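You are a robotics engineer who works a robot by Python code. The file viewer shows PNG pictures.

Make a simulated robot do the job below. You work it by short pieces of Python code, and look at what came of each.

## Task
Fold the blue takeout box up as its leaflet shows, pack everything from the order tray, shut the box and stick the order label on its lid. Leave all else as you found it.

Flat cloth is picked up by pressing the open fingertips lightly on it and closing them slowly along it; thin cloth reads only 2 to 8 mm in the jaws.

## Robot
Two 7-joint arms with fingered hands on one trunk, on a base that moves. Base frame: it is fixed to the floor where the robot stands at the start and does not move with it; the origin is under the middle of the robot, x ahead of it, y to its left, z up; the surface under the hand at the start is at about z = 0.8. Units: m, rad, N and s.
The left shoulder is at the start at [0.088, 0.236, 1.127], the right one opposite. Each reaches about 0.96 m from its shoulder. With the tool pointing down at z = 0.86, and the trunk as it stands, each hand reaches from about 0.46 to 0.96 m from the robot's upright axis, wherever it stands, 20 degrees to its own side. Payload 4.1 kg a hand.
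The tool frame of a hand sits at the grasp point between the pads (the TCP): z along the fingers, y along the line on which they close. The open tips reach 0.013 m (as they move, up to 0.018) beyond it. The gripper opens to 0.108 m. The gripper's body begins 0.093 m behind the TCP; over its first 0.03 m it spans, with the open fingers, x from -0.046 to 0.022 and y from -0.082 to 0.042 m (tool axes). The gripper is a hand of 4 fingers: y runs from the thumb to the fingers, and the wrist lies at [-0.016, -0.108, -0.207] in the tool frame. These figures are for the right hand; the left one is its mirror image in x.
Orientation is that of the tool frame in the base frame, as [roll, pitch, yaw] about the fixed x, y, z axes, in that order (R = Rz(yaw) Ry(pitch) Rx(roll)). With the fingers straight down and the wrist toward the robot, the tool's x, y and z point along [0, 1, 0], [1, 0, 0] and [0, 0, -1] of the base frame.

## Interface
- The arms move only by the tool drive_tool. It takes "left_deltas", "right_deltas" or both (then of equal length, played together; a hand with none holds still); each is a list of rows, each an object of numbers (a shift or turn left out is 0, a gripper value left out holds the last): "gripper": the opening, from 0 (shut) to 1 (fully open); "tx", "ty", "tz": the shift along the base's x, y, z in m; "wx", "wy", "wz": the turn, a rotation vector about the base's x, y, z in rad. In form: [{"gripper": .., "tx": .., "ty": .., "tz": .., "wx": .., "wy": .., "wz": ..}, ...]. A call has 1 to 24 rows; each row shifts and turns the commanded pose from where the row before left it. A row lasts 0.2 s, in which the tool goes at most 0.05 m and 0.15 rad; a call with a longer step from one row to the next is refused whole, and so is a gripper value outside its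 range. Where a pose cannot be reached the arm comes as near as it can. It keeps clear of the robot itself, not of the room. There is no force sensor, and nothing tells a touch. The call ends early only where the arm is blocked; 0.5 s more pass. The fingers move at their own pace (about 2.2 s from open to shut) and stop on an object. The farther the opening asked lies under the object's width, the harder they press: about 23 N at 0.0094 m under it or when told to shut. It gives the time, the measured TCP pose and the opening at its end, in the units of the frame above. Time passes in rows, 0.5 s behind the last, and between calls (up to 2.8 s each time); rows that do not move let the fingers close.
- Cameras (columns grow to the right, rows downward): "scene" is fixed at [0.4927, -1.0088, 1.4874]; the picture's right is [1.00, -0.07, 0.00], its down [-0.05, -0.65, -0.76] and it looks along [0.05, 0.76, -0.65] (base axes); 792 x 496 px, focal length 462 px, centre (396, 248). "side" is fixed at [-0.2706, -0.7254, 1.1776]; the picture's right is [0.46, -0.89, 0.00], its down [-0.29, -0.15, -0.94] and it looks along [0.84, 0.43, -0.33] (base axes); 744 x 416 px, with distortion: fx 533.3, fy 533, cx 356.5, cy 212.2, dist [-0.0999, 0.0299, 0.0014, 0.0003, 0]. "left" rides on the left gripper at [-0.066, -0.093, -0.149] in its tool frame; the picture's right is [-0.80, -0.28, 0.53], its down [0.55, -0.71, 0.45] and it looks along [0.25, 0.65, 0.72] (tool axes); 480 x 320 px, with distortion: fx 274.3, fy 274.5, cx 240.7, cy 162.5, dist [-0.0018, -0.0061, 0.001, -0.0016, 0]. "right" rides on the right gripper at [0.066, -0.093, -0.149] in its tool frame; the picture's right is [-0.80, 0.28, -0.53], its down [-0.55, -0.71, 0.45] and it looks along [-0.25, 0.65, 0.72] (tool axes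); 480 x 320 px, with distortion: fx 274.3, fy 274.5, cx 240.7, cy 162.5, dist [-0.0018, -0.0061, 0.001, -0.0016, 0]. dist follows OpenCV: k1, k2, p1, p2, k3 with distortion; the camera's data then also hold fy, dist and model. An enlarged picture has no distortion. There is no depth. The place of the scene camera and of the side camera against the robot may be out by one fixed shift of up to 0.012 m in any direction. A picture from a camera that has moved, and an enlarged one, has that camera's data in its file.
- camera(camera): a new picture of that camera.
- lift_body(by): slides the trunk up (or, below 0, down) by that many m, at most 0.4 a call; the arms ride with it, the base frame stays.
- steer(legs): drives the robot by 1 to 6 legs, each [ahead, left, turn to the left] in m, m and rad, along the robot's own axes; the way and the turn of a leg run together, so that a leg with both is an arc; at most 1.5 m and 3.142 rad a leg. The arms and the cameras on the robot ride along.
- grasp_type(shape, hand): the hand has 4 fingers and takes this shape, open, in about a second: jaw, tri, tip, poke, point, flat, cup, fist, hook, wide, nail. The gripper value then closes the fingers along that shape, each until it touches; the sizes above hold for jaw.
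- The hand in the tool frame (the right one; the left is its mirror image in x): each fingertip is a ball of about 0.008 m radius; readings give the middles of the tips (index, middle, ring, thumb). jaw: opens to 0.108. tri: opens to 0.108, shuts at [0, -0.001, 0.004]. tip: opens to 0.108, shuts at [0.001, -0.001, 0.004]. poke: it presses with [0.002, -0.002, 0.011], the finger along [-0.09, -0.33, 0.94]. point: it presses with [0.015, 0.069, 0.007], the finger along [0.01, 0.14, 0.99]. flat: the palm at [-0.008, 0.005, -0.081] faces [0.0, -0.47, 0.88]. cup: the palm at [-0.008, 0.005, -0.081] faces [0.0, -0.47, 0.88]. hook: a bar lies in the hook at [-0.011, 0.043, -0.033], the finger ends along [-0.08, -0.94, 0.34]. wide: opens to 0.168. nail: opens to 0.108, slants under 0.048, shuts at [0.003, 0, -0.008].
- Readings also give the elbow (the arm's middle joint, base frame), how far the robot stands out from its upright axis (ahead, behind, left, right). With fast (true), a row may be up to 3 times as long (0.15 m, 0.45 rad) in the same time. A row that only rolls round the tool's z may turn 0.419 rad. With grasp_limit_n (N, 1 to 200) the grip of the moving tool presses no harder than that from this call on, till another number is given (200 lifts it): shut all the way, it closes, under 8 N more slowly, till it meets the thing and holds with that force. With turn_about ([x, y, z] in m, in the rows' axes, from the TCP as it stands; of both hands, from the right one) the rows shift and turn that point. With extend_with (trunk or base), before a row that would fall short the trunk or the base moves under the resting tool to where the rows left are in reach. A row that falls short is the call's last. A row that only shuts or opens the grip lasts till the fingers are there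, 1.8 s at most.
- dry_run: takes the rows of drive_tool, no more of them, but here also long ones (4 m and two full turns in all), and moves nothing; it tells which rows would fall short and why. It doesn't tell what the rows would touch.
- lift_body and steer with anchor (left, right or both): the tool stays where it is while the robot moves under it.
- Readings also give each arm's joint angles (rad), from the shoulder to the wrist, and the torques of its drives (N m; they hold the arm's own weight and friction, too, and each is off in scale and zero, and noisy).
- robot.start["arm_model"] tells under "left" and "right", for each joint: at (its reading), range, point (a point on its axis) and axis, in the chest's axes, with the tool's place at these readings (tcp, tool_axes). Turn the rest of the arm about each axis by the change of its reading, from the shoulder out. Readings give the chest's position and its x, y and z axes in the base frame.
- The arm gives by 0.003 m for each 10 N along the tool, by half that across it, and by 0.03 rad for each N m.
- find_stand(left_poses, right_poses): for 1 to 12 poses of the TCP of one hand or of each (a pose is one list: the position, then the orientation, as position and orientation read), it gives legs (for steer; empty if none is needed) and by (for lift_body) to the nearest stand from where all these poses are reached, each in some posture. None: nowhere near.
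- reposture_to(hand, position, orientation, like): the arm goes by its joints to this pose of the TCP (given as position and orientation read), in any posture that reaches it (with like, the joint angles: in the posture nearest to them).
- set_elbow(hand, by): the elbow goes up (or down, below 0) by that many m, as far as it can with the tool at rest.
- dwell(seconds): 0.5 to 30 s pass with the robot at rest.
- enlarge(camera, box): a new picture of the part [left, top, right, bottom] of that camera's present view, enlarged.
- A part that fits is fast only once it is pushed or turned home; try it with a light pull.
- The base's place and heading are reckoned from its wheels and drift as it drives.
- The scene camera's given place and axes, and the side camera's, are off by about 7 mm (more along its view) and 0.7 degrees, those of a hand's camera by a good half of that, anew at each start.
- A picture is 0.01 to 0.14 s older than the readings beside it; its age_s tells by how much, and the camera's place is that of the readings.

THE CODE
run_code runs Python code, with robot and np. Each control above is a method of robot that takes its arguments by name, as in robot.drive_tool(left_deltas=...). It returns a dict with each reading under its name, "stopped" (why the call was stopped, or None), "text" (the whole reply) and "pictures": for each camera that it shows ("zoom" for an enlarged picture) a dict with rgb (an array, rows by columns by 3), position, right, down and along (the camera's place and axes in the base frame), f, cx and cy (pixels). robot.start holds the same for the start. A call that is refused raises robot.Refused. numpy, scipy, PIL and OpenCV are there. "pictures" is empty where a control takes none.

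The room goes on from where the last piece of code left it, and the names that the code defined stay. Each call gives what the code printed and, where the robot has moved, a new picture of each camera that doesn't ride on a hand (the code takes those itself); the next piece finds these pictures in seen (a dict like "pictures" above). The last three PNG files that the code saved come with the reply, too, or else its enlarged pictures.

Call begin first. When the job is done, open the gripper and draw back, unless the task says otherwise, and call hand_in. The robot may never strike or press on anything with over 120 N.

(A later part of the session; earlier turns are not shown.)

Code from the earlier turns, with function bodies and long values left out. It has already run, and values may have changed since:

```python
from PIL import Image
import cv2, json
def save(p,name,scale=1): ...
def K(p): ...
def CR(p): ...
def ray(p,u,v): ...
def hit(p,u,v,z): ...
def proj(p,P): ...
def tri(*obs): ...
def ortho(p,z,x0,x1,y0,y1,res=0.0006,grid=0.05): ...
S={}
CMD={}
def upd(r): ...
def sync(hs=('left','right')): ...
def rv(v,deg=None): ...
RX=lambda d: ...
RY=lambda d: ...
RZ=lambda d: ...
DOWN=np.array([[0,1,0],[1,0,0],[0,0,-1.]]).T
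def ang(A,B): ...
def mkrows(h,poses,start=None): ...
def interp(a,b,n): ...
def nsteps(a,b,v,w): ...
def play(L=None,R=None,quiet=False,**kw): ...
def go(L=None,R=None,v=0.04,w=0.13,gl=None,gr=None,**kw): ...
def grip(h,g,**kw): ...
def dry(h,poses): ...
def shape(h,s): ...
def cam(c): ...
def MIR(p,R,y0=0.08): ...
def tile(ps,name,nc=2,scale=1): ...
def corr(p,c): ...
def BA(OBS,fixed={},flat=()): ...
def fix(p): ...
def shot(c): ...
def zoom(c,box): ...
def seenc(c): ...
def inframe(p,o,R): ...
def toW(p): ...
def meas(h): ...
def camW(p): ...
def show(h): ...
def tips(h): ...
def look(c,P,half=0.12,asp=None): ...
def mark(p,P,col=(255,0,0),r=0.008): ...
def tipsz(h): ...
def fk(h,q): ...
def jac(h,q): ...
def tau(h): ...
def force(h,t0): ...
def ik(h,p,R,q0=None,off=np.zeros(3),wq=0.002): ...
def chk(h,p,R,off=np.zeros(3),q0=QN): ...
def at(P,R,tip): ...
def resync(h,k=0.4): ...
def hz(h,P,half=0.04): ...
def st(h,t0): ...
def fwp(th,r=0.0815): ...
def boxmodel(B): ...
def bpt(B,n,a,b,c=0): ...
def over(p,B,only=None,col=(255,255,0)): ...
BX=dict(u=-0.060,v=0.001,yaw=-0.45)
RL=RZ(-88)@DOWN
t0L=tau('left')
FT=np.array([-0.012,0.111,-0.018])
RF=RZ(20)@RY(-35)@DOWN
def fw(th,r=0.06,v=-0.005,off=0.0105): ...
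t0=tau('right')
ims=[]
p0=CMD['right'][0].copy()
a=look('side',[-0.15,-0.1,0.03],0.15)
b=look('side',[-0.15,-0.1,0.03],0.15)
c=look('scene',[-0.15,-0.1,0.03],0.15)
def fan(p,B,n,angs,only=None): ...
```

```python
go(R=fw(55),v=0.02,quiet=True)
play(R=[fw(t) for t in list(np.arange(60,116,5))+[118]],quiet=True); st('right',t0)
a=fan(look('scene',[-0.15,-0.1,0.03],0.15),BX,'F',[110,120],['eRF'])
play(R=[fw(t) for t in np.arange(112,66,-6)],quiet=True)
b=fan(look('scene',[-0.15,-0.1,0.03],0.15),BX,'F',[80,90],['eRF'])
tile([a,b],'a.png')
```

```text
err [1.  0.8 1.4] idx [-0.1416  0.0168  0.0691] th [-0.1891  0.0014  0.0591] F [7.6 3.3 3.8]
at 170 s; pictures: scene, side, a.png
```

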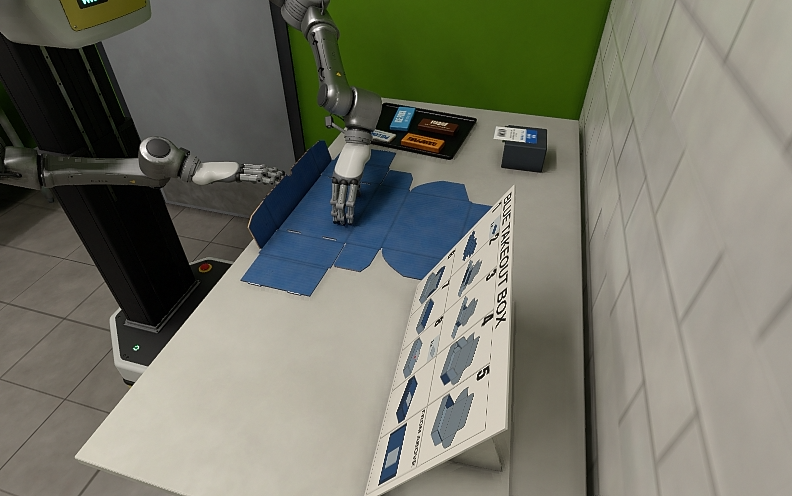

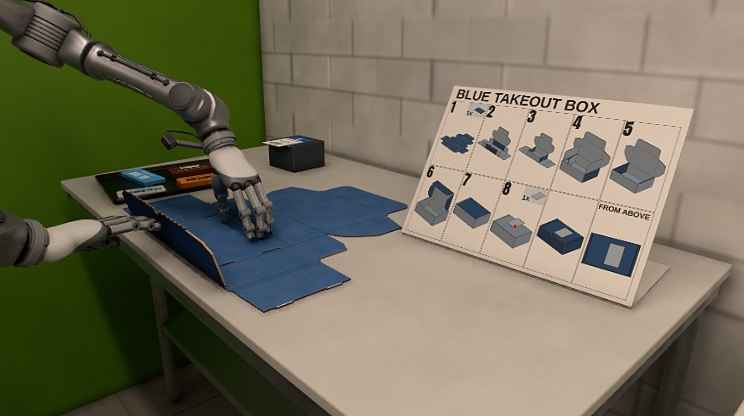

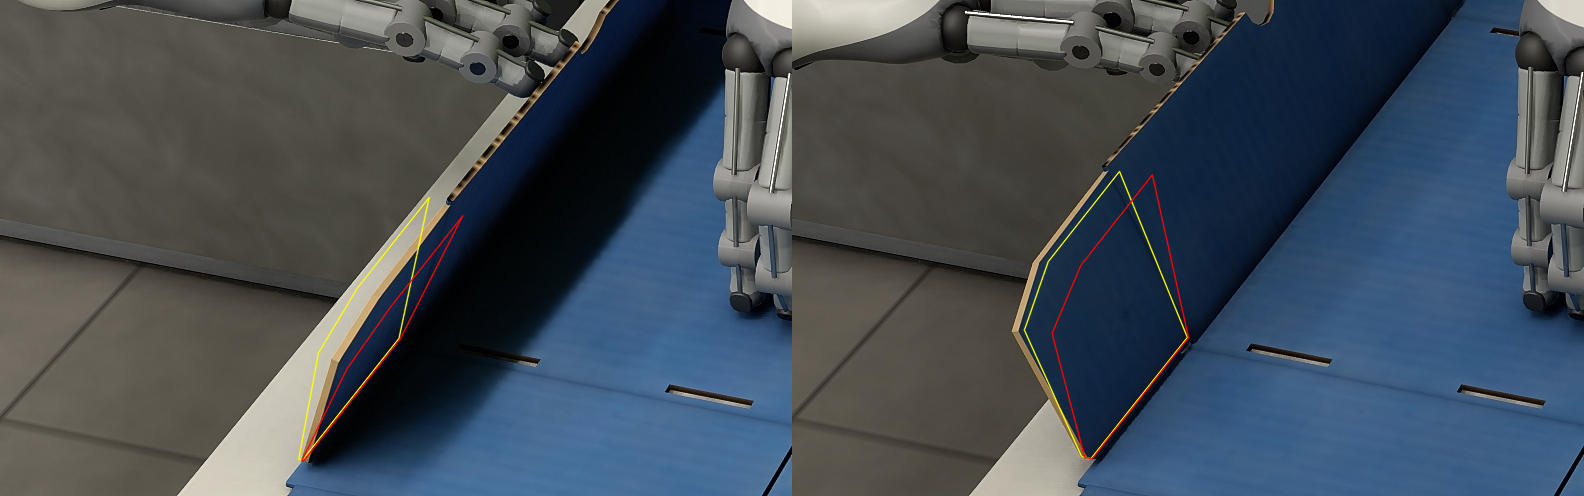

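```python
def fw(th,r=0.06,v=-0.005,off=0.0105):
    B=dict(BX,F=th); pit=np.interp(th,[0,90,140],[35,22,0])
    return at(bpt(B,'F',-0.084-r,v,-off),RZ(20)@RY(-pit)@DOWN,FT)
play(R=[fw(t) for t in list(np.arange(75,136,5))+[139]],quiet=True); st('right',t0)
a=fan(look('side',[-0.13,-0.1,0.03],0.15),BX,'F',[130,140],['eRF'])
play(R=[fw(t) for t in np.arange(133,66,-6)],quiet=True)
b=fan(look('side',[-0.13,-0.1,0.03],0.15),BX,'F',[80,90],['eRF'])
tile([a,b],'a.png')
```

```text
err [-0.8  1.7  2.3] idx [-0.1219  0.0182  0.0619] th [-0.1704  0.0025  0.0633] F [11.5  4.3 -0.7]
at 178 s; pictures: scene, side, a.png
```

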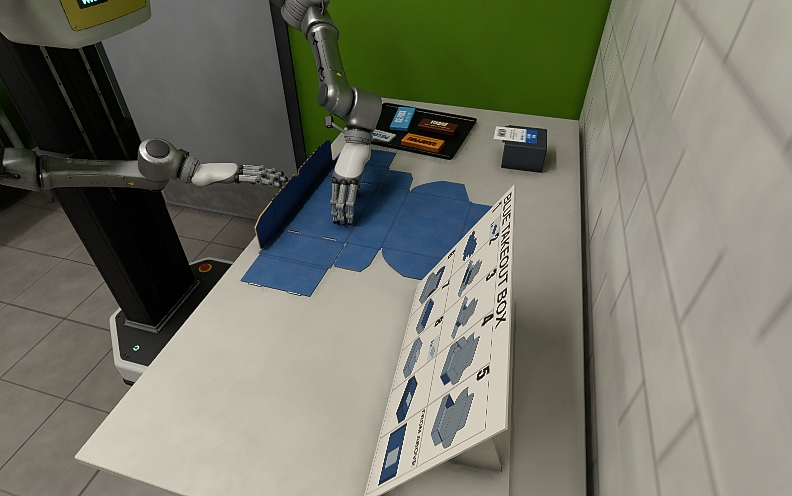

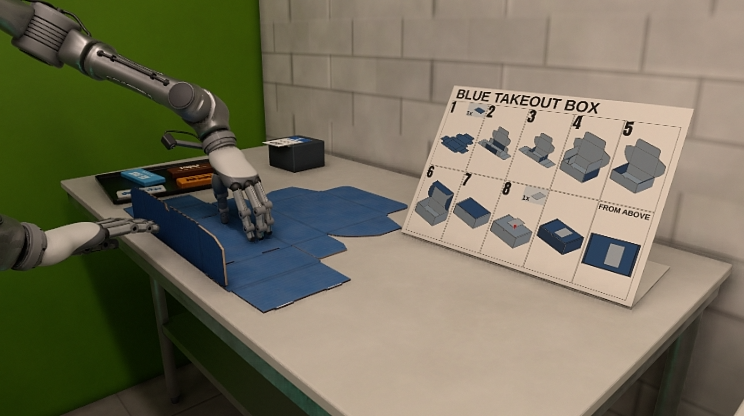

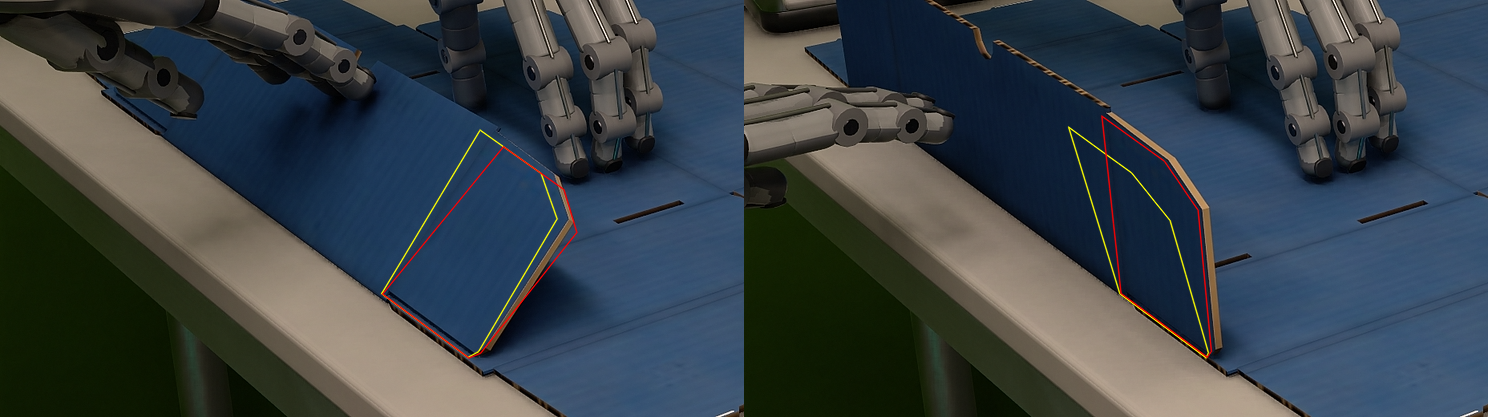

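```python
BX.update(F=90,u=-0.059)
sc=seenc('scene'); sd=seenc('side')
LT=tri((sc,514,186),(sd,454,87)); RT=tri((sc,509,428),(sd,695,107)); print(LT,RT)
LB=hit(sd,402,233,0); RB=hit(sd,632,309,0); print(LB,RB)
z1=zoom('scene',[335,85,565,185]); save(z1,'b.png',1.5)
Image.fromarray(ortho(z1,0.015,-0.2,0.5,0.25,0.65,res=0.0007)).save('a.png')
z2=zoom('side',[85,125,345,215]); save(z2,'c.png',1.5)
```

```text
(array([ 0.3644, -0.2001,  0.2626]), [0.0009, 0.0009]) (array([ 0.3982, -0.6189,  0.2688]), [0.0003, 0.0003])
[ 0.223  -0.2061  0.    ] [ 0.2537 -0.629   0.    ]
at 182 s; pictures: b.png, a.png, c.png
```

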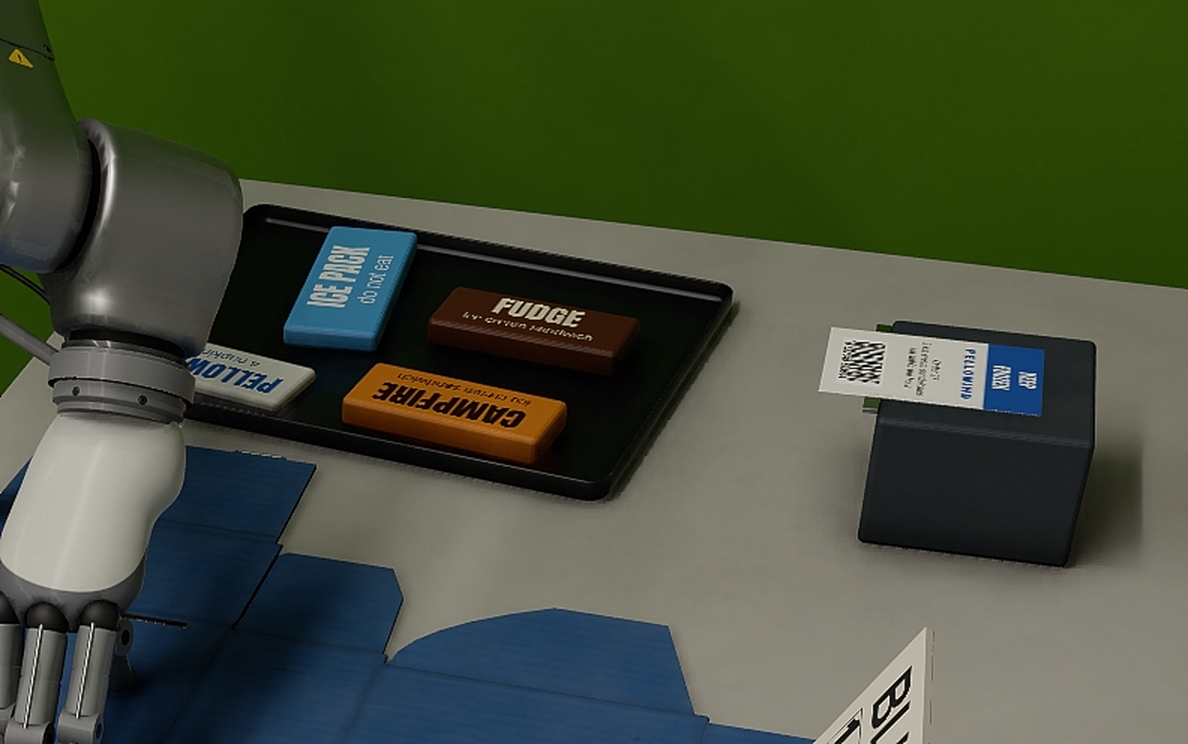

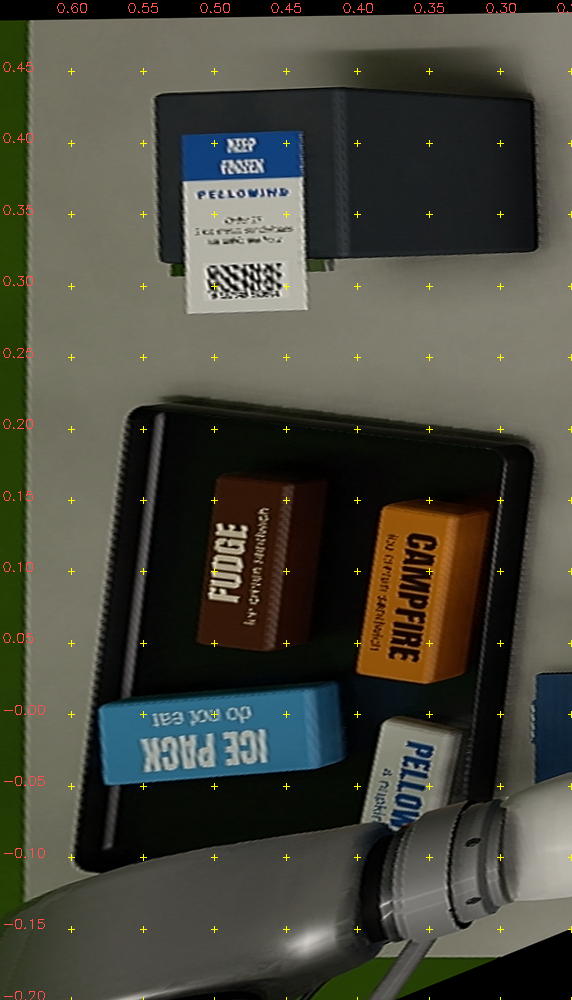

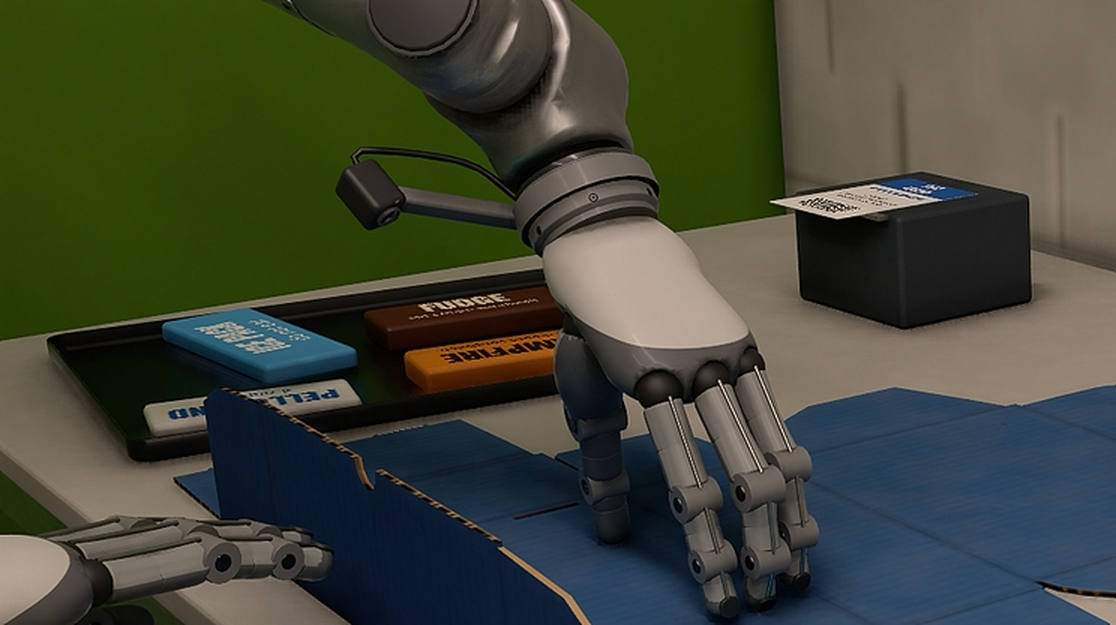

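```python
o1,w1=ray(sd,262,100); o2,w2=ray(sc,596,60)
t=np.linalg.solve(np.array([w1[:2],-w2[:2]]).T,(o2-o1)[:2]); print('room corner',o1+t[0]*w1)
SH={'jaw':[[0.009,0.061,0.004],[-0.01,0.062,0.004],[-0.028,0.062,0],[-0.007,-0.061,0.002]],
'jaw0':[[0.009,0.009,0.004],[-0.01,0.009,0.004],[-0.028,0.009,0],[0.001,-0.01,0.003]],
'flat':[[0.012,0.101,-0.022],[-0.012,0.111,-0.018],[-0.035,0.102,-0.023],[0.014,0.052,-0.028]],
'poke':[[0.002,0.002,0.004],[-0.009,-0.004,-0.048],[-0.027,-0.008,-0.056],[0.007,-0.001,-0.042]],
'point':[[0.016,0.07,0.0],[-0.01,-0.007,-0.059],[-0.0275,-0.01,-0.064],[0.012,0.047,-0.022]],
'hook':[[0.0095,0.05,-0.011],[-0.0106,0.042,-0.0096],[-0.03,0.038,-0.014],[0.013,0.049,-0.025]]}
def jawg(g): return (np.array(SH['jaw0'])*(1-g)+np.array(SH['jaw'])*g)
def seg(a,b,r,n): return [(np.array(a)+(np.array(b)-np.array(a))*t,r) for t in np.linspace(0,1,n)]
def handsph(h,sh):
    T=np.array(SH[sh] if isinstance(sh,str) else sh,float); L=[]
    for i,k in enumerate([(0.009,0.029,-0.076),(-0.01,0.031,-0.074),(-0.029,0.027,-0.077)]):
        k=np.array(k); d=T[i]-k; D=np.linalg.norm(d); n=np.array([0,d[2],-d[1]])/np.hypot(d[1],d[2])
        if D<0.055: pts=[k,k+[0,0.004,0.047],k+[0,-0.026,0.045],T[i]]
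        else:
            b=np.sqrt(max(0.097**2-D*D,0))*0.42; pts=[k,k+d*0.5+n*b,k+d*0.8+n*b*0.6,T[i]]
        for a,b in zip(pts[:-1],pts[1:]): L+=[(p,r,'f%d'%i) for p,r in seg(a,b,0.009,4)]
    k=np.array([0.0,-0.03,-0.09]); d=T[3]-k; D=np.linalg.norm(d); n=-np.array([0,d[2],-d[1]])/np.hypot(d[1],d[2]); b=np.sqrt(max(0.104**2-D*D,0))*0.35
    pts=[k,k+d*0.45+n*b,k+d*0.78+n*b*0.7,T[3]]
    for a,b,r in zip(pts[:-1],pts[1:],(0.016,0.011,0.009)): L+=[(p,r,'th') for p,r in seg(a,b,r,4)]
    for x in(0.004,-0.028): L+=[(p,r,'palm') for p,r in seg((x,0.018,-0.083),(x*0.6-0.006,-0.052,-0.122),0.021,6)]
    L+=[(p,r,'wrist') for p,r in seg((-0.016,-0.07,-0.152),(-0.016,-0.108,-0.207),0.043,4)]+[(np.array([-0.016,-0.108,-0.207]),0.055,'wrist')]
    L+=[(np.array([0.07,-0.103,-0.16]),0.022,'cam'),(np.array([0.04,-0.085,-0.16]),0.012,'cam')]
    P=np.array([l[0] for l in L]); 
    if h=='left': P=P*[-1,1,1]
    return P,np.array([l[1] for l in L]),[l[2] for l in L]
def armsph(h,pose,sh,q=None,off=np.zeros(3)):
    P,r,n=handsph(h,sh); P=P@pose[1].T+pose[0]
    if q is not None:
        J=fk(h,q)[2]+off; L=seg(J[3],J[5],0.05,9)
        P=np.vstack([P,[l[0] for l in L],J[3]]); r=np.r_[r,[l[1] for l in L],0.085]; n=n+['fore']*9+['elbow']
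    return P,r,n
def dpoly(P,V):
    n=np.cross(V[1]-V[0],V[2]-V[0]); 
    n=sum(np.cross(V[i]-V[0],V[i+1]-V[0]) for i in range(1,len(V)-1)); n=n/np.linalg.norm(n)
    ins=np.ones(len(P),bool); de=np.full(len(P),9.)
    for a,b in zip(V,np.roll(V,-1,0)):
        e=b-a; ins&=(np.cross(e,P-a)@n)>=0
        t=np.clip((P-a)@e/(e@e),0,1); de=np.minimum(de,np.linalg.norm(P-a-t[:,None]*e,axis=1))
    return np.where(ins,np.abs((P-V[0])@n),de)
def dbox(P,lo,hi):
    d=np.maximum(np.array(lo)-P,P-np.array(hi)); return np.linalg.norm(np.maximum(d,0),axis=1)+np.minimum(d.max(1),0)
LEAF=np.array([[0.218,-0.204,0],[0.364,-0.198,0.263],[0.398,-0.619,0.269],[0.25,-0.629,0]])
ENV={'table':([-0.181,-0.9,-0.04],[0.55,0.66,0]),'tray':([-0.145,0.30,0],[0.22,0.61,0.035]),'disp':([0.265,0.295,0],[0.44,0.43,0.08])}
def clear(h,pose,sh,B=None,q=None,off=np.zeros(3),other=None,thr=0.012,skip=()):
    P,r,n=armsph(h,pose,sh,q,off); D={k:dbox(P,*v)-r for k,v in ENV.items()}; D['leaf']=dpoly(P,LEAF)-r-0.003
    if B:
        for k,V in boxmodel(B)[0].items(): D[k]=dpoly(P,V)-r-0.0015
    if other is not None:
        D['other']=(np.linalg.norm(P[:,None]-other[0][None],axis=2)-other[1][None]).min(1)-r
    out=[]; n=np.array(n)
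    for k,d in D.items():
        if k in skip: continue
        for part in dict.fromkeys(n):
            m=d[n==part].min()
            if m<thr: out.append('%s-%s %d'%(part,k,round(m*1000)))
    return out
def blank_at(H,th,**kw):
    # back wall flat on the table, base tipped by th about the back hinge at u=H
    return dict(u=H-0.084*np.cos(np.radians(th)),v=BX['v'],z=0.0015+0.084*np.sin(np.radians(th)),yaw=0,pitch=th,B=th,F=90,**kw)
H=-0.06
FTL=np.array([0.012,0.111,-0.018])
for off in([0,0,0],[0,0,-0.1],[0.06,0,-0.05]):
  for yaw,pit in((-105,5),(-110,-10)):
    ps=at([H+0.045,0.085,0.012],RZ(yaw)@RY(-pit)@DOWN,FTL)
    q=chk('left',*ps,off,q0=S['left_joint angles'])
    for th in(45,70,90,100): print('   ',th,clear('left',ps,'flat',blank_at(H,th),q,np.array(off),skip=('table','B')))
```

```text
room corner [0.5541 0.8285 0.1304]
left e 0.0001 m 0.68 [ 0.87  0.47 -1.01  0.72  1.9  -1.23 -1.78] elb [-0.24  0.34  0.36] wr [0.05 0.31 0.18]
    45 ['f2-lid 9', 'th-eLB 5']
    70 ['f2-lid 9', 'th-eLB 5']
    90 ['f2-lid 9', 'th-eLB 5']
    100 ['f0-base 11', 'f2-lid 9', 'th-eLB 5', 'cam-iL 3']
left e 0.0001 m 0.93 [ 0.96  0.59 -1.28  1.06  1.76 -1.08 -1.48] elb [-0.23  0.37  0.4 ] wr [0.05 0.26 0.24]
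    45 ['f2-lid 11']
    70 ['f2-lid 11']
    90 ['f2-lid 11', 'wrist-eLF 1']
    100 ['f0-base 11', 'f2-lid 11', 'palm-eLF -2', 'wrist-eLF -11', 'cam-iL 4']
left e 0.0000 m 0.82 [ 0.91  0.72 -1.07  1.18  1.96 -1.19 -1.5 ] elb [-0.25  0.41  0.31] wr [0.05 0.31 0.18]
    45 ['f2-lid 9', 'th-eLB 5']
    70 ['f2-lid 9', 'th-eLB 5']
    90 ['f2-lid 9', 'th-eLB 5']
    100 ['f0-base 11', 'f2-lid 9', 'th-eLB 5', 'cam-iL 3', 'fore-iL 11']
left e 0.0000 m 0.88 [ 1.06  0.76 -1.28  1.36  1.8  -1.13 -1.29] elb [-0.23  0.41  0.36] wr [0.05 0.26 0.24]
    45 ['f2-lid 11']
    70 ['f2-lid 11']
    90 ['f2-lid 11', 'wrist-eLF 1']
    100 ['f0-base 11', 'f2-lid 11', 'palm-eLF -2', 'wrist-eLF -11', 'cam-iL 4']
left e 0.0000 m 0.94 [ 0.8   0.78 -1.13  1.35  1.92 -1.04 -1.47] elb [-0.22  0.44  0.34] wr [0.05 0.31 0.18]
    45 ['f2-lid 9', 'th-eLB 5']
    70 ['f2-lid 9', 'th-eLB 5']
    90 ['f2-lid 9', 'th-eLB 5']
    100 ['f0-base 11', 'f2-lid 9', 'th-eLB 5', 'cam-iL 3']
left e 0.0000 m 0.98 [ 0.98  0.82 -1.37  1.54  1.71 -0.98 -1.2 ] elb [-0.19  0.44  0.39] wr [0.05 0.26 0.24]
    45 ['f2-lid 11']
    70 ['f2-lid 11']
    90 ['f2-lid 11', 'wrist-eLF 1']
    100 ['f0-base 11', 'f2-lid 11', 'palm-eLF -2', 'wrist-eLF -11', 'cam-iL 4']
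at 182 s; pictures: none, as the robot has not moved
```

```python
go(L=(np.array([-0.015,0.0,0.08]),RL),v=0.02,quiet=True)
go(L=(np.array([0.0,0.2,0.26]),RZ(-70)@DOWN),R=at([-0.24,-0.05,0.27],RZ(10)@RY(-10)@DOWN,FT))
upd(robot.lift_body(by=-0.08)); sync()
shape('right','jaw')
go(R=(np.array([-0.143,0.003,0.14]),DOWN),gr=0.5); resync('right')
go(R=(np.array([-0.143,0.003,0.05]),DOWN),v=0.02); resync('right')
grip('right',0.0,grasp_limit_n=12); tipsz('right')
tile([over(look('side',[-0.13,-0.05,0.03],0.2),BX),over(look('scene',[-0.13,-0.05,0.03],0.2),BX)],'a.png')
```

```text
left p [-0.0064  0.1422  0.2088] err [ -6.4 -57.8 -51.2] aerr [-0.1 -0.2 -5.2] gap 0.1032 q [ 1.05  0.99 -1.25  1.84  1.55 -0.76 -0.38] elb [-0.26   0.481  0.502]
right p [-0.3213 -0.0423  0.1593] err [ 25.3  14.3 -73.7] aerr [ 1.5 -4.7  2.9] gap 0.1037 q [-0.46  0.22 -1.09  2.35 -0.81 -1.16  0.65] elb [-0.712 -0.302  0.216]
right jaw [[0.0092, 0.0617, 0.0035], [-0.0102, 0.0663, 0.0044], [-0.0278, 0.0674, -0.0012], [-0.0061, -0.0581, 0.003]] 0.1051
right p [-0.1429  0.0052  0.1355] err [ 0.1  2.2 -4.5] aerr [ 0.1 -0.1  0.1] gap 0.0543 q [ 0.32 -0.02 -0.86  2.09 -0.32 -1.9   0.82] elb [-0.413 -0.208  0.125]
right p [-0.1422 -0.0011  0.0508] err [ 0.8 -4.1  0.8] aerr [-0.2 -0.1  0. ] gap 0.0543 q [ 0.22  0.08 -0.92  1.96 -0.33 -1.66  0.93] elb [-0.447 -0.25   0.114]
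right p [-0.1428  0.0002  0.0509] err [-0.1 -1.2  0.6] aerr [-0.1  0.1  0.1] gap 0.0001 q [ 0.22  0.08 -0.92  1.96 -0.33 -1.66  0.93] elb [-0.45  -0.253  0.111]
jaw 0.0001 [[0.0086, 0.0031, 0.0037], [-0.0104, 0.0036, 0.0049], [-0.0281, 0.0035, -0.001], [0.0009, -0.0116, 0.0038]]
at 198 s; pictures: scene, side, a.png
```

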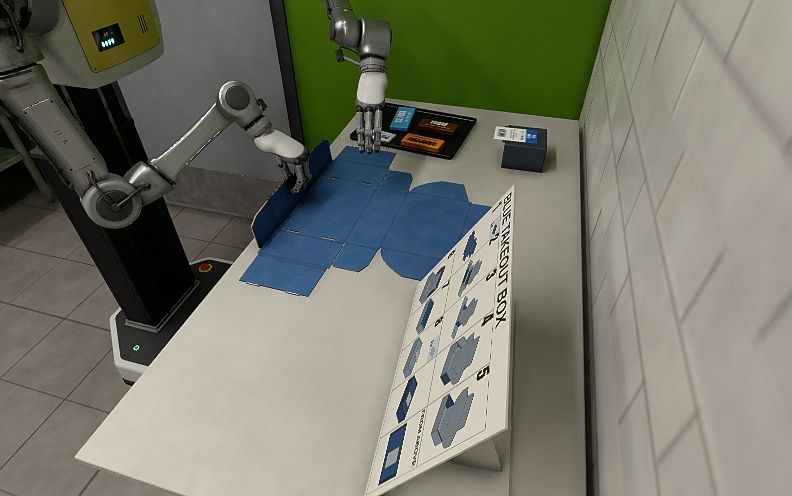

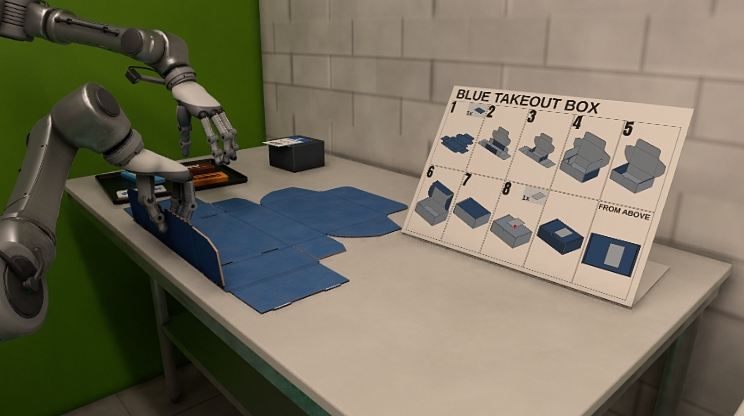

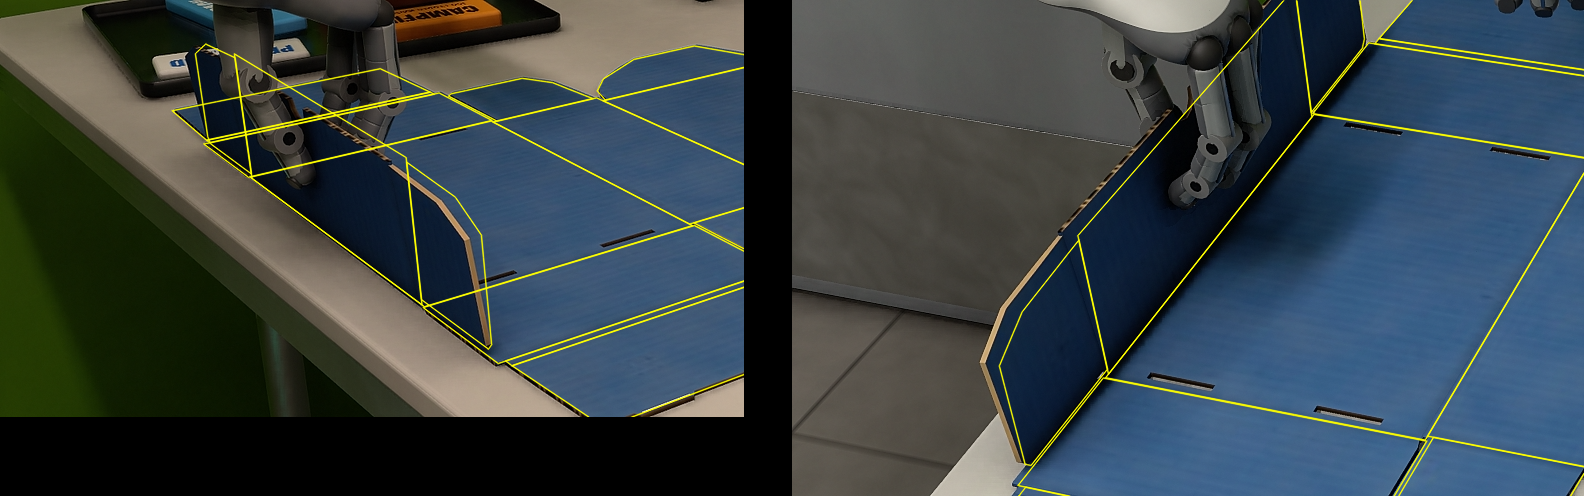

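```python
def play(L=None,R=None,quiet=False,tol=0.014,**kw):
    P={h:list(x) for h,x in(('left',L),('right',R)) if x}
    n=max(len(x) for x in P.values())
    for h in P: P[h]+=[P[h][-1][:2]]*(n-len(P[h]))
    for i in range(0,n,24):
        args={h+'_deltas':mkrows(h,P[h][i:i+24]) for h in P}
        r=upd(robot.drive_tool(**args,**kw))
        for h in P: CMD[h]=(np.array(P[h][i:i+24][-1][0],float),P[h][i:i+24][-1][1])
        bad=[h for h in P if np.linalg.norm(meas(h)[0]-CMD[h][0])>tol or ang(meas(h)[1],CMD[h][1])>0.1]
        odd=[l for l in r['text'].split('\n') if not l.startswith(('clock','left','right','trunk travel','robot x','stands','chest'))]
        if odd and not quiet: print(odd)
        if r['stopped'] or bad:
            print('STOPPED',r['stopped'],odd)
            for h in P: show(h)
            sync(P.keys()); raise RuntimeError('stopped')
    if not quiet:
        for h in P: show(h)
    return r
r=upd(robot.set_elbow(hand='right',by=0.15)); show('right')
go(R=(np.array([-0.226,0.002,0.05]),DOWN),v=0.008)
grip('right',0.6,quiet=True)
z=zoom('scene',[170,120,490,320])
Image.fromarray(ortho(z,0.003,-0.3,0.35,-0.35,0.35,res=0.0007)).save('a.png')
```

```text
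right p [-0.1423  0.0002  0.0508] err [ 0.4 -1.2  0.5] aerr [-0.1  0.   0.1] gap 0.0001 q [ 0.86  0.48 -1.56  2.09  0.18 -1.67  1.81] elb [-0.245 -0.356  0.262]
right p [-0.226   0.0034  0.0509] err [0.  1.4 0.9] aerr [ 0.  -0.1  0.1] gap 0.0001 q [ 0.77  0.43 -1.66  2.22  0.07 -1.86  1.89] elb [-0.271 -0.346  0.235]
at 205 s; pictures: scene, side, a.png
```

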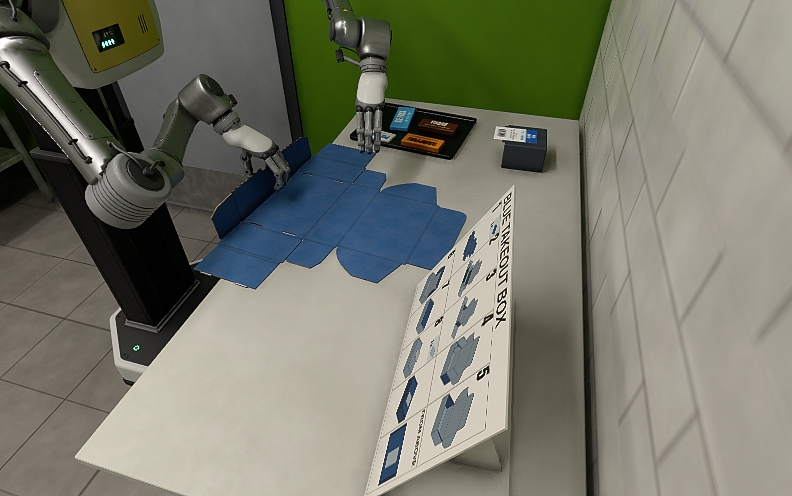

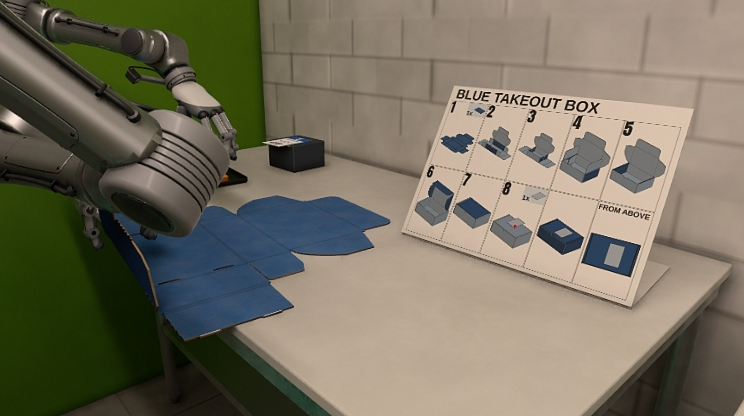

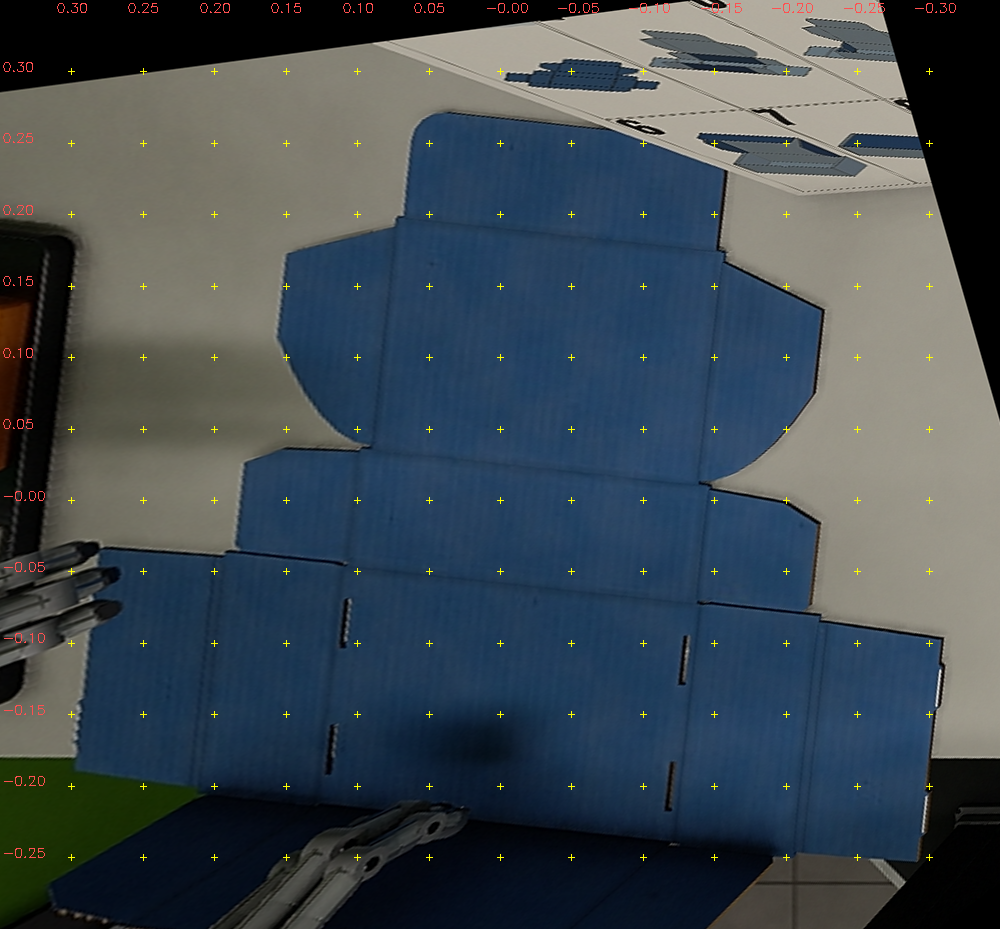

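```python
BX.update(u=-0.1425,v=-0.006,yaw=-6.3)
a=fan(look('side',[-0.23,-0.1,0.03],0.2),BX,'F',[70,80,90],['eRF','sR'])
b=fan(look('scene',[-0.23,-0.1,0.03],0.2),BX,'F',[70,80,90],['eRF','sR'])
tile([a,b,shot('right'),shot('left')],'a.png')
```

```text
at 205 s; pictures: a.png
```

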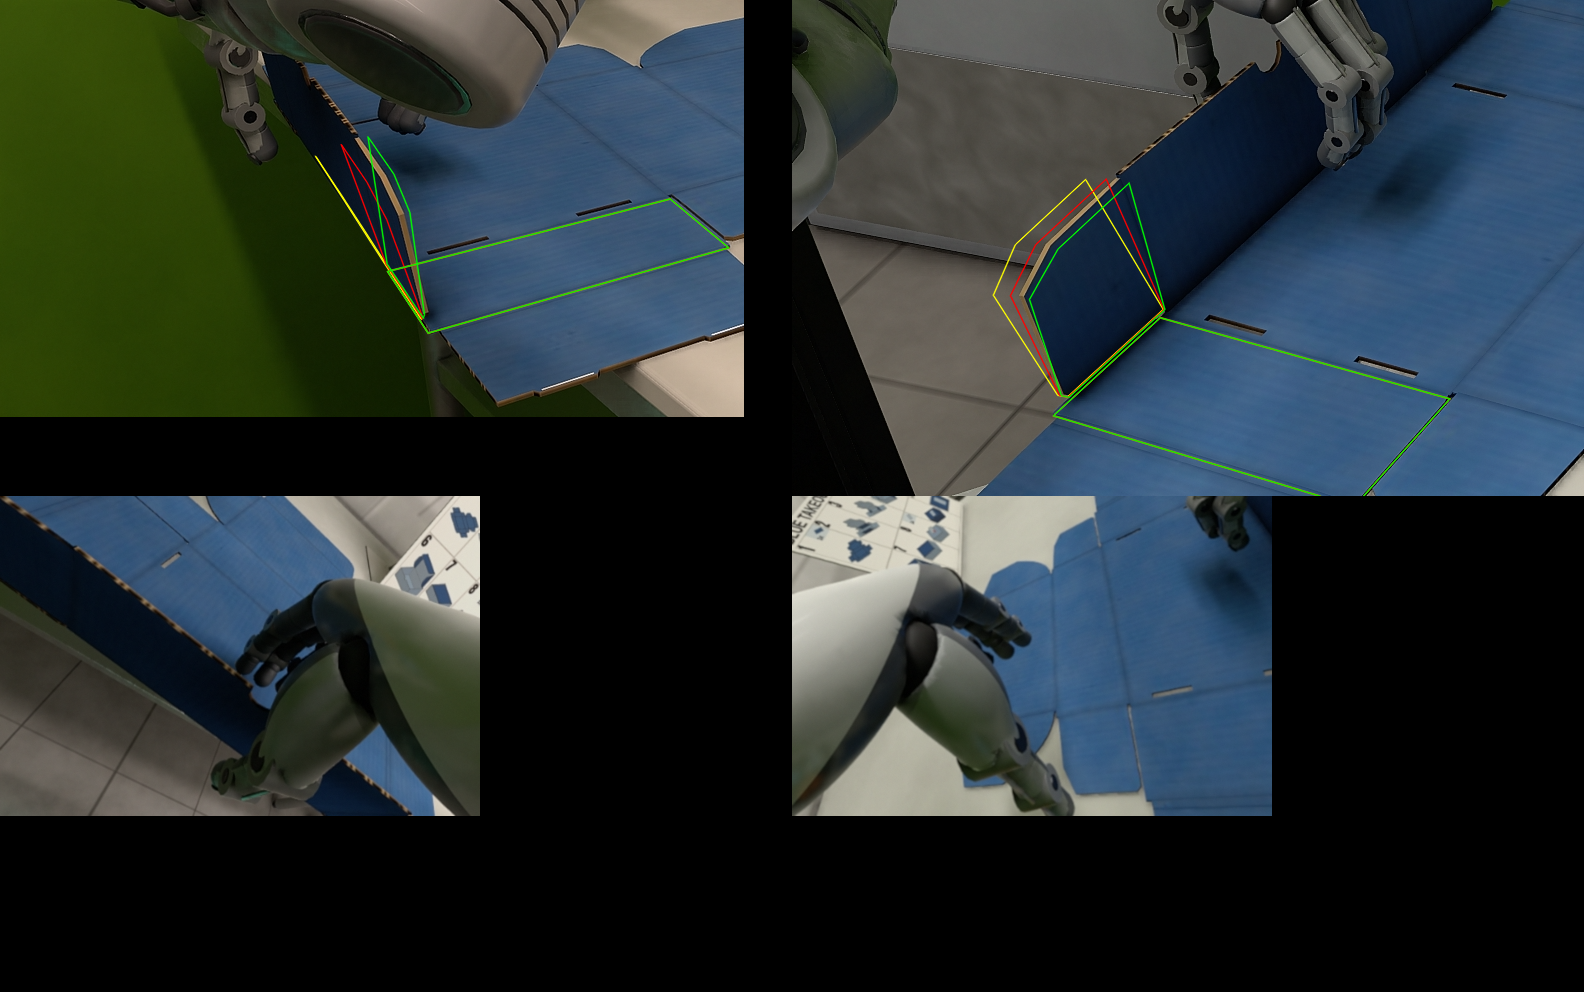

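```python
grip('right',0.0,quiet=True)
go(R=(np.array([-0.228,-0.014,0.05]),RZ(7)@DOWN),v=0.003,w=0.02)
grip('right',0.6,quiet=True)
go(R=(np.array([-0.228,-0.02,0.13]),RZ(7)@DOWN),v=0.02)
z=zoom('scene',[170,120,490,320])
Image.fromarray(ortho(z,0.003,-0.3,0.35,-0.35,0.35,res=0.0007)).save('a.png')
```

```text
right p [-0.2273 -0.0157  0.0507] err [ 0.7 -1.7  0.7] aerr [-0.3 -0.1 -0.1] gap 0.0 q [ 0.8   0.52 -1.7   2.28  0.05 -1.76  1.83] elb [-0.262 -0.373  0.249]
right p [-0.2283 -0.0197  0.133 ] err [-0.3  0.3  3. ] aerr [-0.3 -0.1 -0. ] gap 0.0655 q [ 0.88  0.52 -1.58  2.47  0.19 -1.94  1.81] elb [-0.242 -0.367  0.274]
at 213 s; pictures: scene, side, a.png
```

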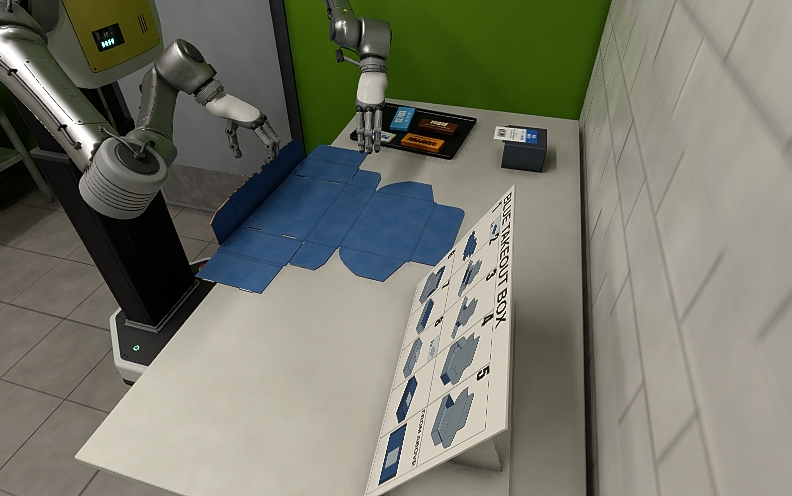

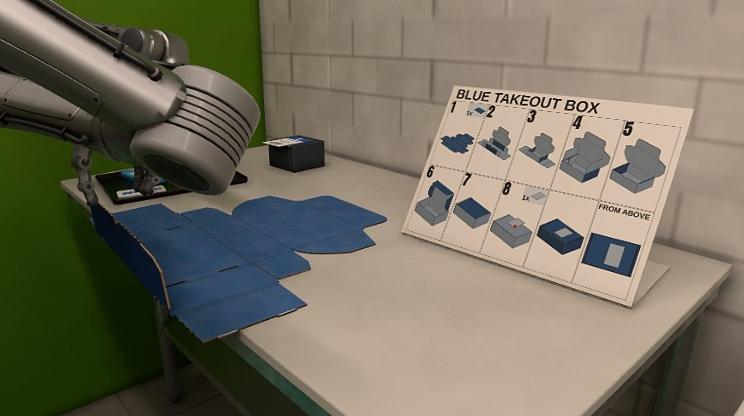

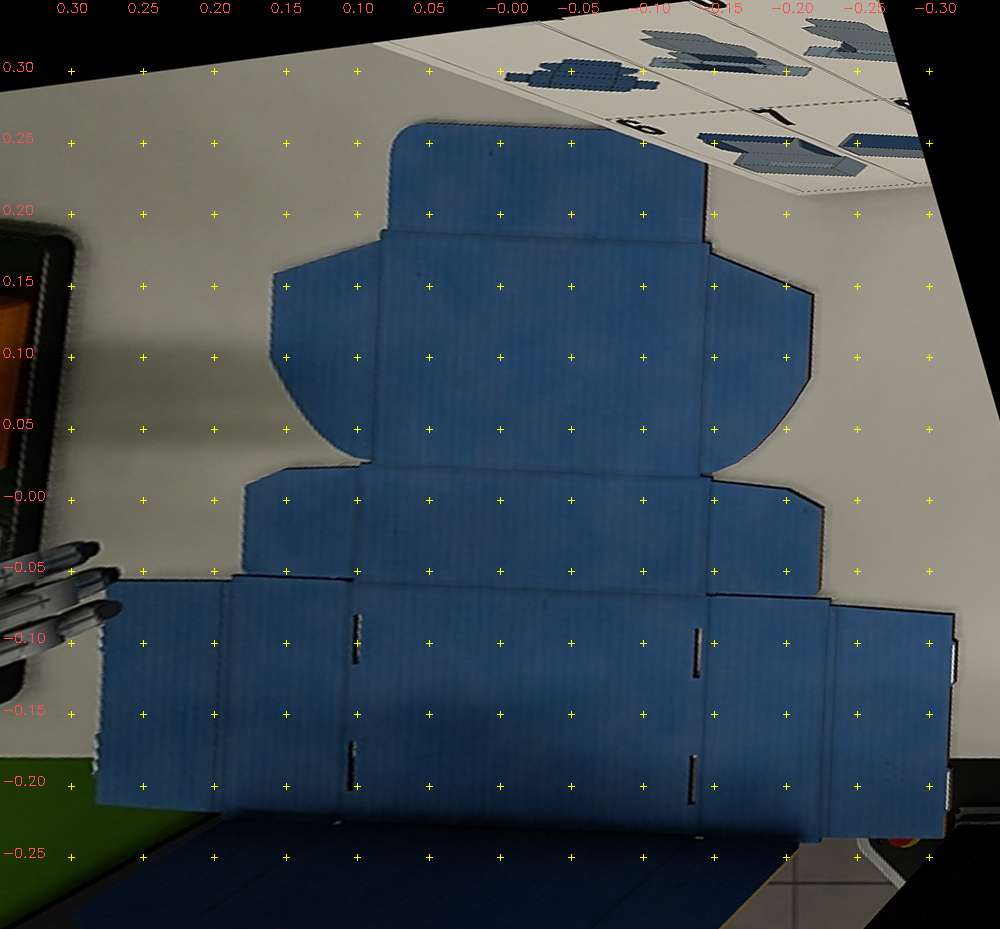

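```python
BX.update(u=-0.146,v=-0.017,yaw=-2.3,F=85)
def pathchk(h,poses,sh,B,other=None,thr=0.01,skip=(),n=1):
    q=np.array(S[h+'_joint angles']); last=None
    for i,ps in enumerate(poses):
        q,e,m=ik(h,ps[0],ps[1],q,wq=0.001); Bi=B[i] if isinstance(B,list) else B
        c=clear(h,ps,sh,Bi,q,other=other,thr=thr,skip=skip)
        if c or e>0.002 or m<0.08 or i==len(poses)-1: print(i,'e %.3f m %.2f'%(e,m),q.round(2),c)
def chain(h,way,v=0.04,w=0.13,start=None):
    cur=start or CMD[h]; out=[]
    for t in way:
        out+=interp(cur,t,nsteps(cur,t,v,w)); cur=t
    return out
shape('left','flat')
RH=RZ(-105)@RY(-5)@DOWN
HP=bpt(BX,'B',0.084+0.042,0.085)
wayL=[at(HP+[0,0.02,0.12],RH,FTL),at(HP+[0,0,0.03],RH,FTL)]
pathchk('left',chain('left',wayL),'flat',BX)
R1=RZ(50)@RY(-25)@DOWN; RF=RZ(25)@RY(-35)@DOWN
wayR=[at([-0.20,-0.08,0.16],RZ(35)@RY(-10)@DOWN,FT),at([-0.275,-0.08,0.13],R1,FT),at([-0.275,-0.06,0.0],R1,FT),at([-0.265,0.0,-0.04],RF,FT),at([-0.207,0.02,-0.04],RF,FT)]
pathchk('right',chain('right',wayR),'flat',BX)
dry('left',wayL); dry('right',wayR)
```

```text
left flat [[-0.0115, 0.1024, -0.0257], [0.0112, 0.1132, -0.0182], [0.0352, 0.0999, -0.0208], [-0.0129, 0.0506, -0.0268]] 0.1036
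7 e 0.000 m 0.87 [ 0.93  0.71 -1.11  1.23  1.96 -1.13 -1.45] []
0 e 0.000 m 0.02 [ 0.41  0.48 -1.28  2.49 -0.14 -1.86  1.19] []
1 e 0.000 m 0.02 [-0.41 -0.35 -0.67  2.49 -0.4  -1.55 -0.27] []
2 e 0.029 m 0.02 [-0.45 -0.38 -0.6   2.49 -0.34 -1.53 -0.45] []
3 e 0.057 m 0.02 [-0.43 -0.38 -0.48  2.49 -0.22 -1.58 -0.6 ] []
4 e 0.064 m 0.02 [-0.47 -0.38 -0.19  2.49  0.27 -1.56 -0.84] []
5 e 0.052 m 0.02 [-0.54 -0.38  0.14  2.49  0.84 -1.61 -1.11] []
6 e 0.000 m 0.02 [-0.52  0.85 -0.75  2.49  0.08 -0.44  0.11] []
16 e 0.000 m 0.32 [-0.63 -0.08 -0.61  1.66 -0.06  0.07 -0.29] []
every row is in reach
left fingertips at the last pose, as now bent (base frame): [[0.462, -0.002, 0.836], [0.473, -0.025, 0.829], [0.5, -0.029, 0.831], [0.491, 0.04, 0.833]]
right hand would fall short: row 1, 2, 3, 4, 5 (row 1: the arm would meet the robot's body; short by 0.07 m and 0.279 rad; another posture of the arm reaches the last pose; with extend_with the robot looks for a place from which the rows are in reach)
right fingertips at the last pose, as now bent (base frame): [[0.234, 0.025, 0.701], [0.235, 0.006, 0.701], [0.234, -0.012, 0.704], [0.168, 0.007, 0.655]]
at 214 s; pictures: scene, side
```

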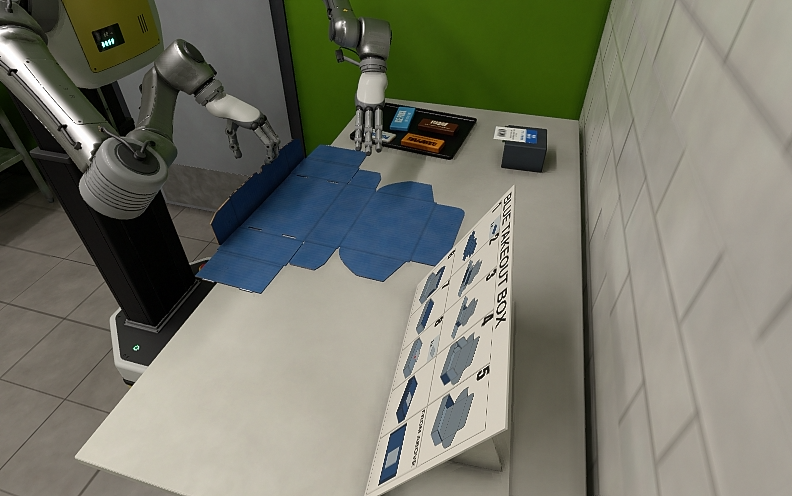

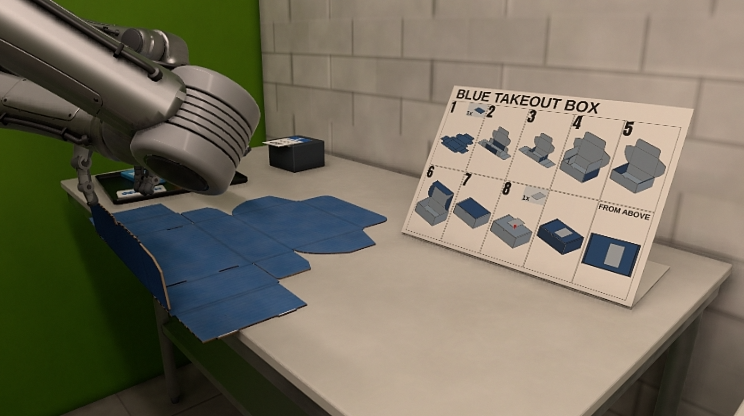

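```python
wayR=[(np.array([-0.235,-0.01,0.105]),RZ(7)@RY(-12)@DOWN),(np.array([-0.275,0.0,0.095]),RZ(10)@RY(-25)@DOWN),(np.array([-0.30,0.0,0.0]),RZ(15)@RY(-30)@DOWN),at([-0.255,0.02,-0.04],RF,FT)]
pathchk('right',chain('right',wayR),'jaw0',BX)
r=dry('right',wayR)
if 'every row' in r['text']:
    grip('right',0.0,quiet=True)
    play(L=chain('left',wayL),R=chain('right',wayR)); resync('left'); resync('right')
    shape('right','flat')
```

```text
1 e 0.000 m 0.07 [ 0.84  0.47 -1.8   2.37 -0.16 -1.94  1.87] ['th-F 7']
2 e 0.000 m 0.02 [ 0.82  0.42 -1.92  2.33 -0.34 -1.99  1.89] ['f0-F 8', 'f1-F 6', 'f2-F 9']
3 e 0.000 m 0.02 [ 0.71  0.39 -1.95  2.27 -0.58 -1.99  1.79] []
10 e 0.000 m 0.27 [ 0.56  0.33 -2.29  1.55 -0.93 -1.61  2.27] []
every row is in reach
right fingertips at the last pose, as now bent (base frame): [[0.189, 0.042, 0.701], [0.19, 0.023, 0.701], [0.189, 0.005, 0.704], [0.123, 0.025, 0.655]]
left p [-0.0011  0.1687  0.0037] err [-1.  -2.6 -0.2] aerr [0.2 0.2 0.1] gap 0.0 q [ 0.93  0.73 -1.12  1.25  1.96 -1.12 -1.43] elb [-0.246  0.413  0.336]
right p [-0.3334 -0.0022 -0.1169] err [-0.3  1.   1.5] aerr [-0.1  0.   0. ] gap 0.0002 q [ 0.44  0.41 -2.11  1.54 -1.07 -1.48  2.17] elb [-0.392 -0.367  0.154]
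right flat [[0.0127, 0.1022, -0.0241], [-0.0112, 0.1084, -0.0152], [-0.0344, 0.1018, -0.0222], [0.0136, 0.0512, -0.028]] 0.1035
at 222 s; pictures: scene, side
```

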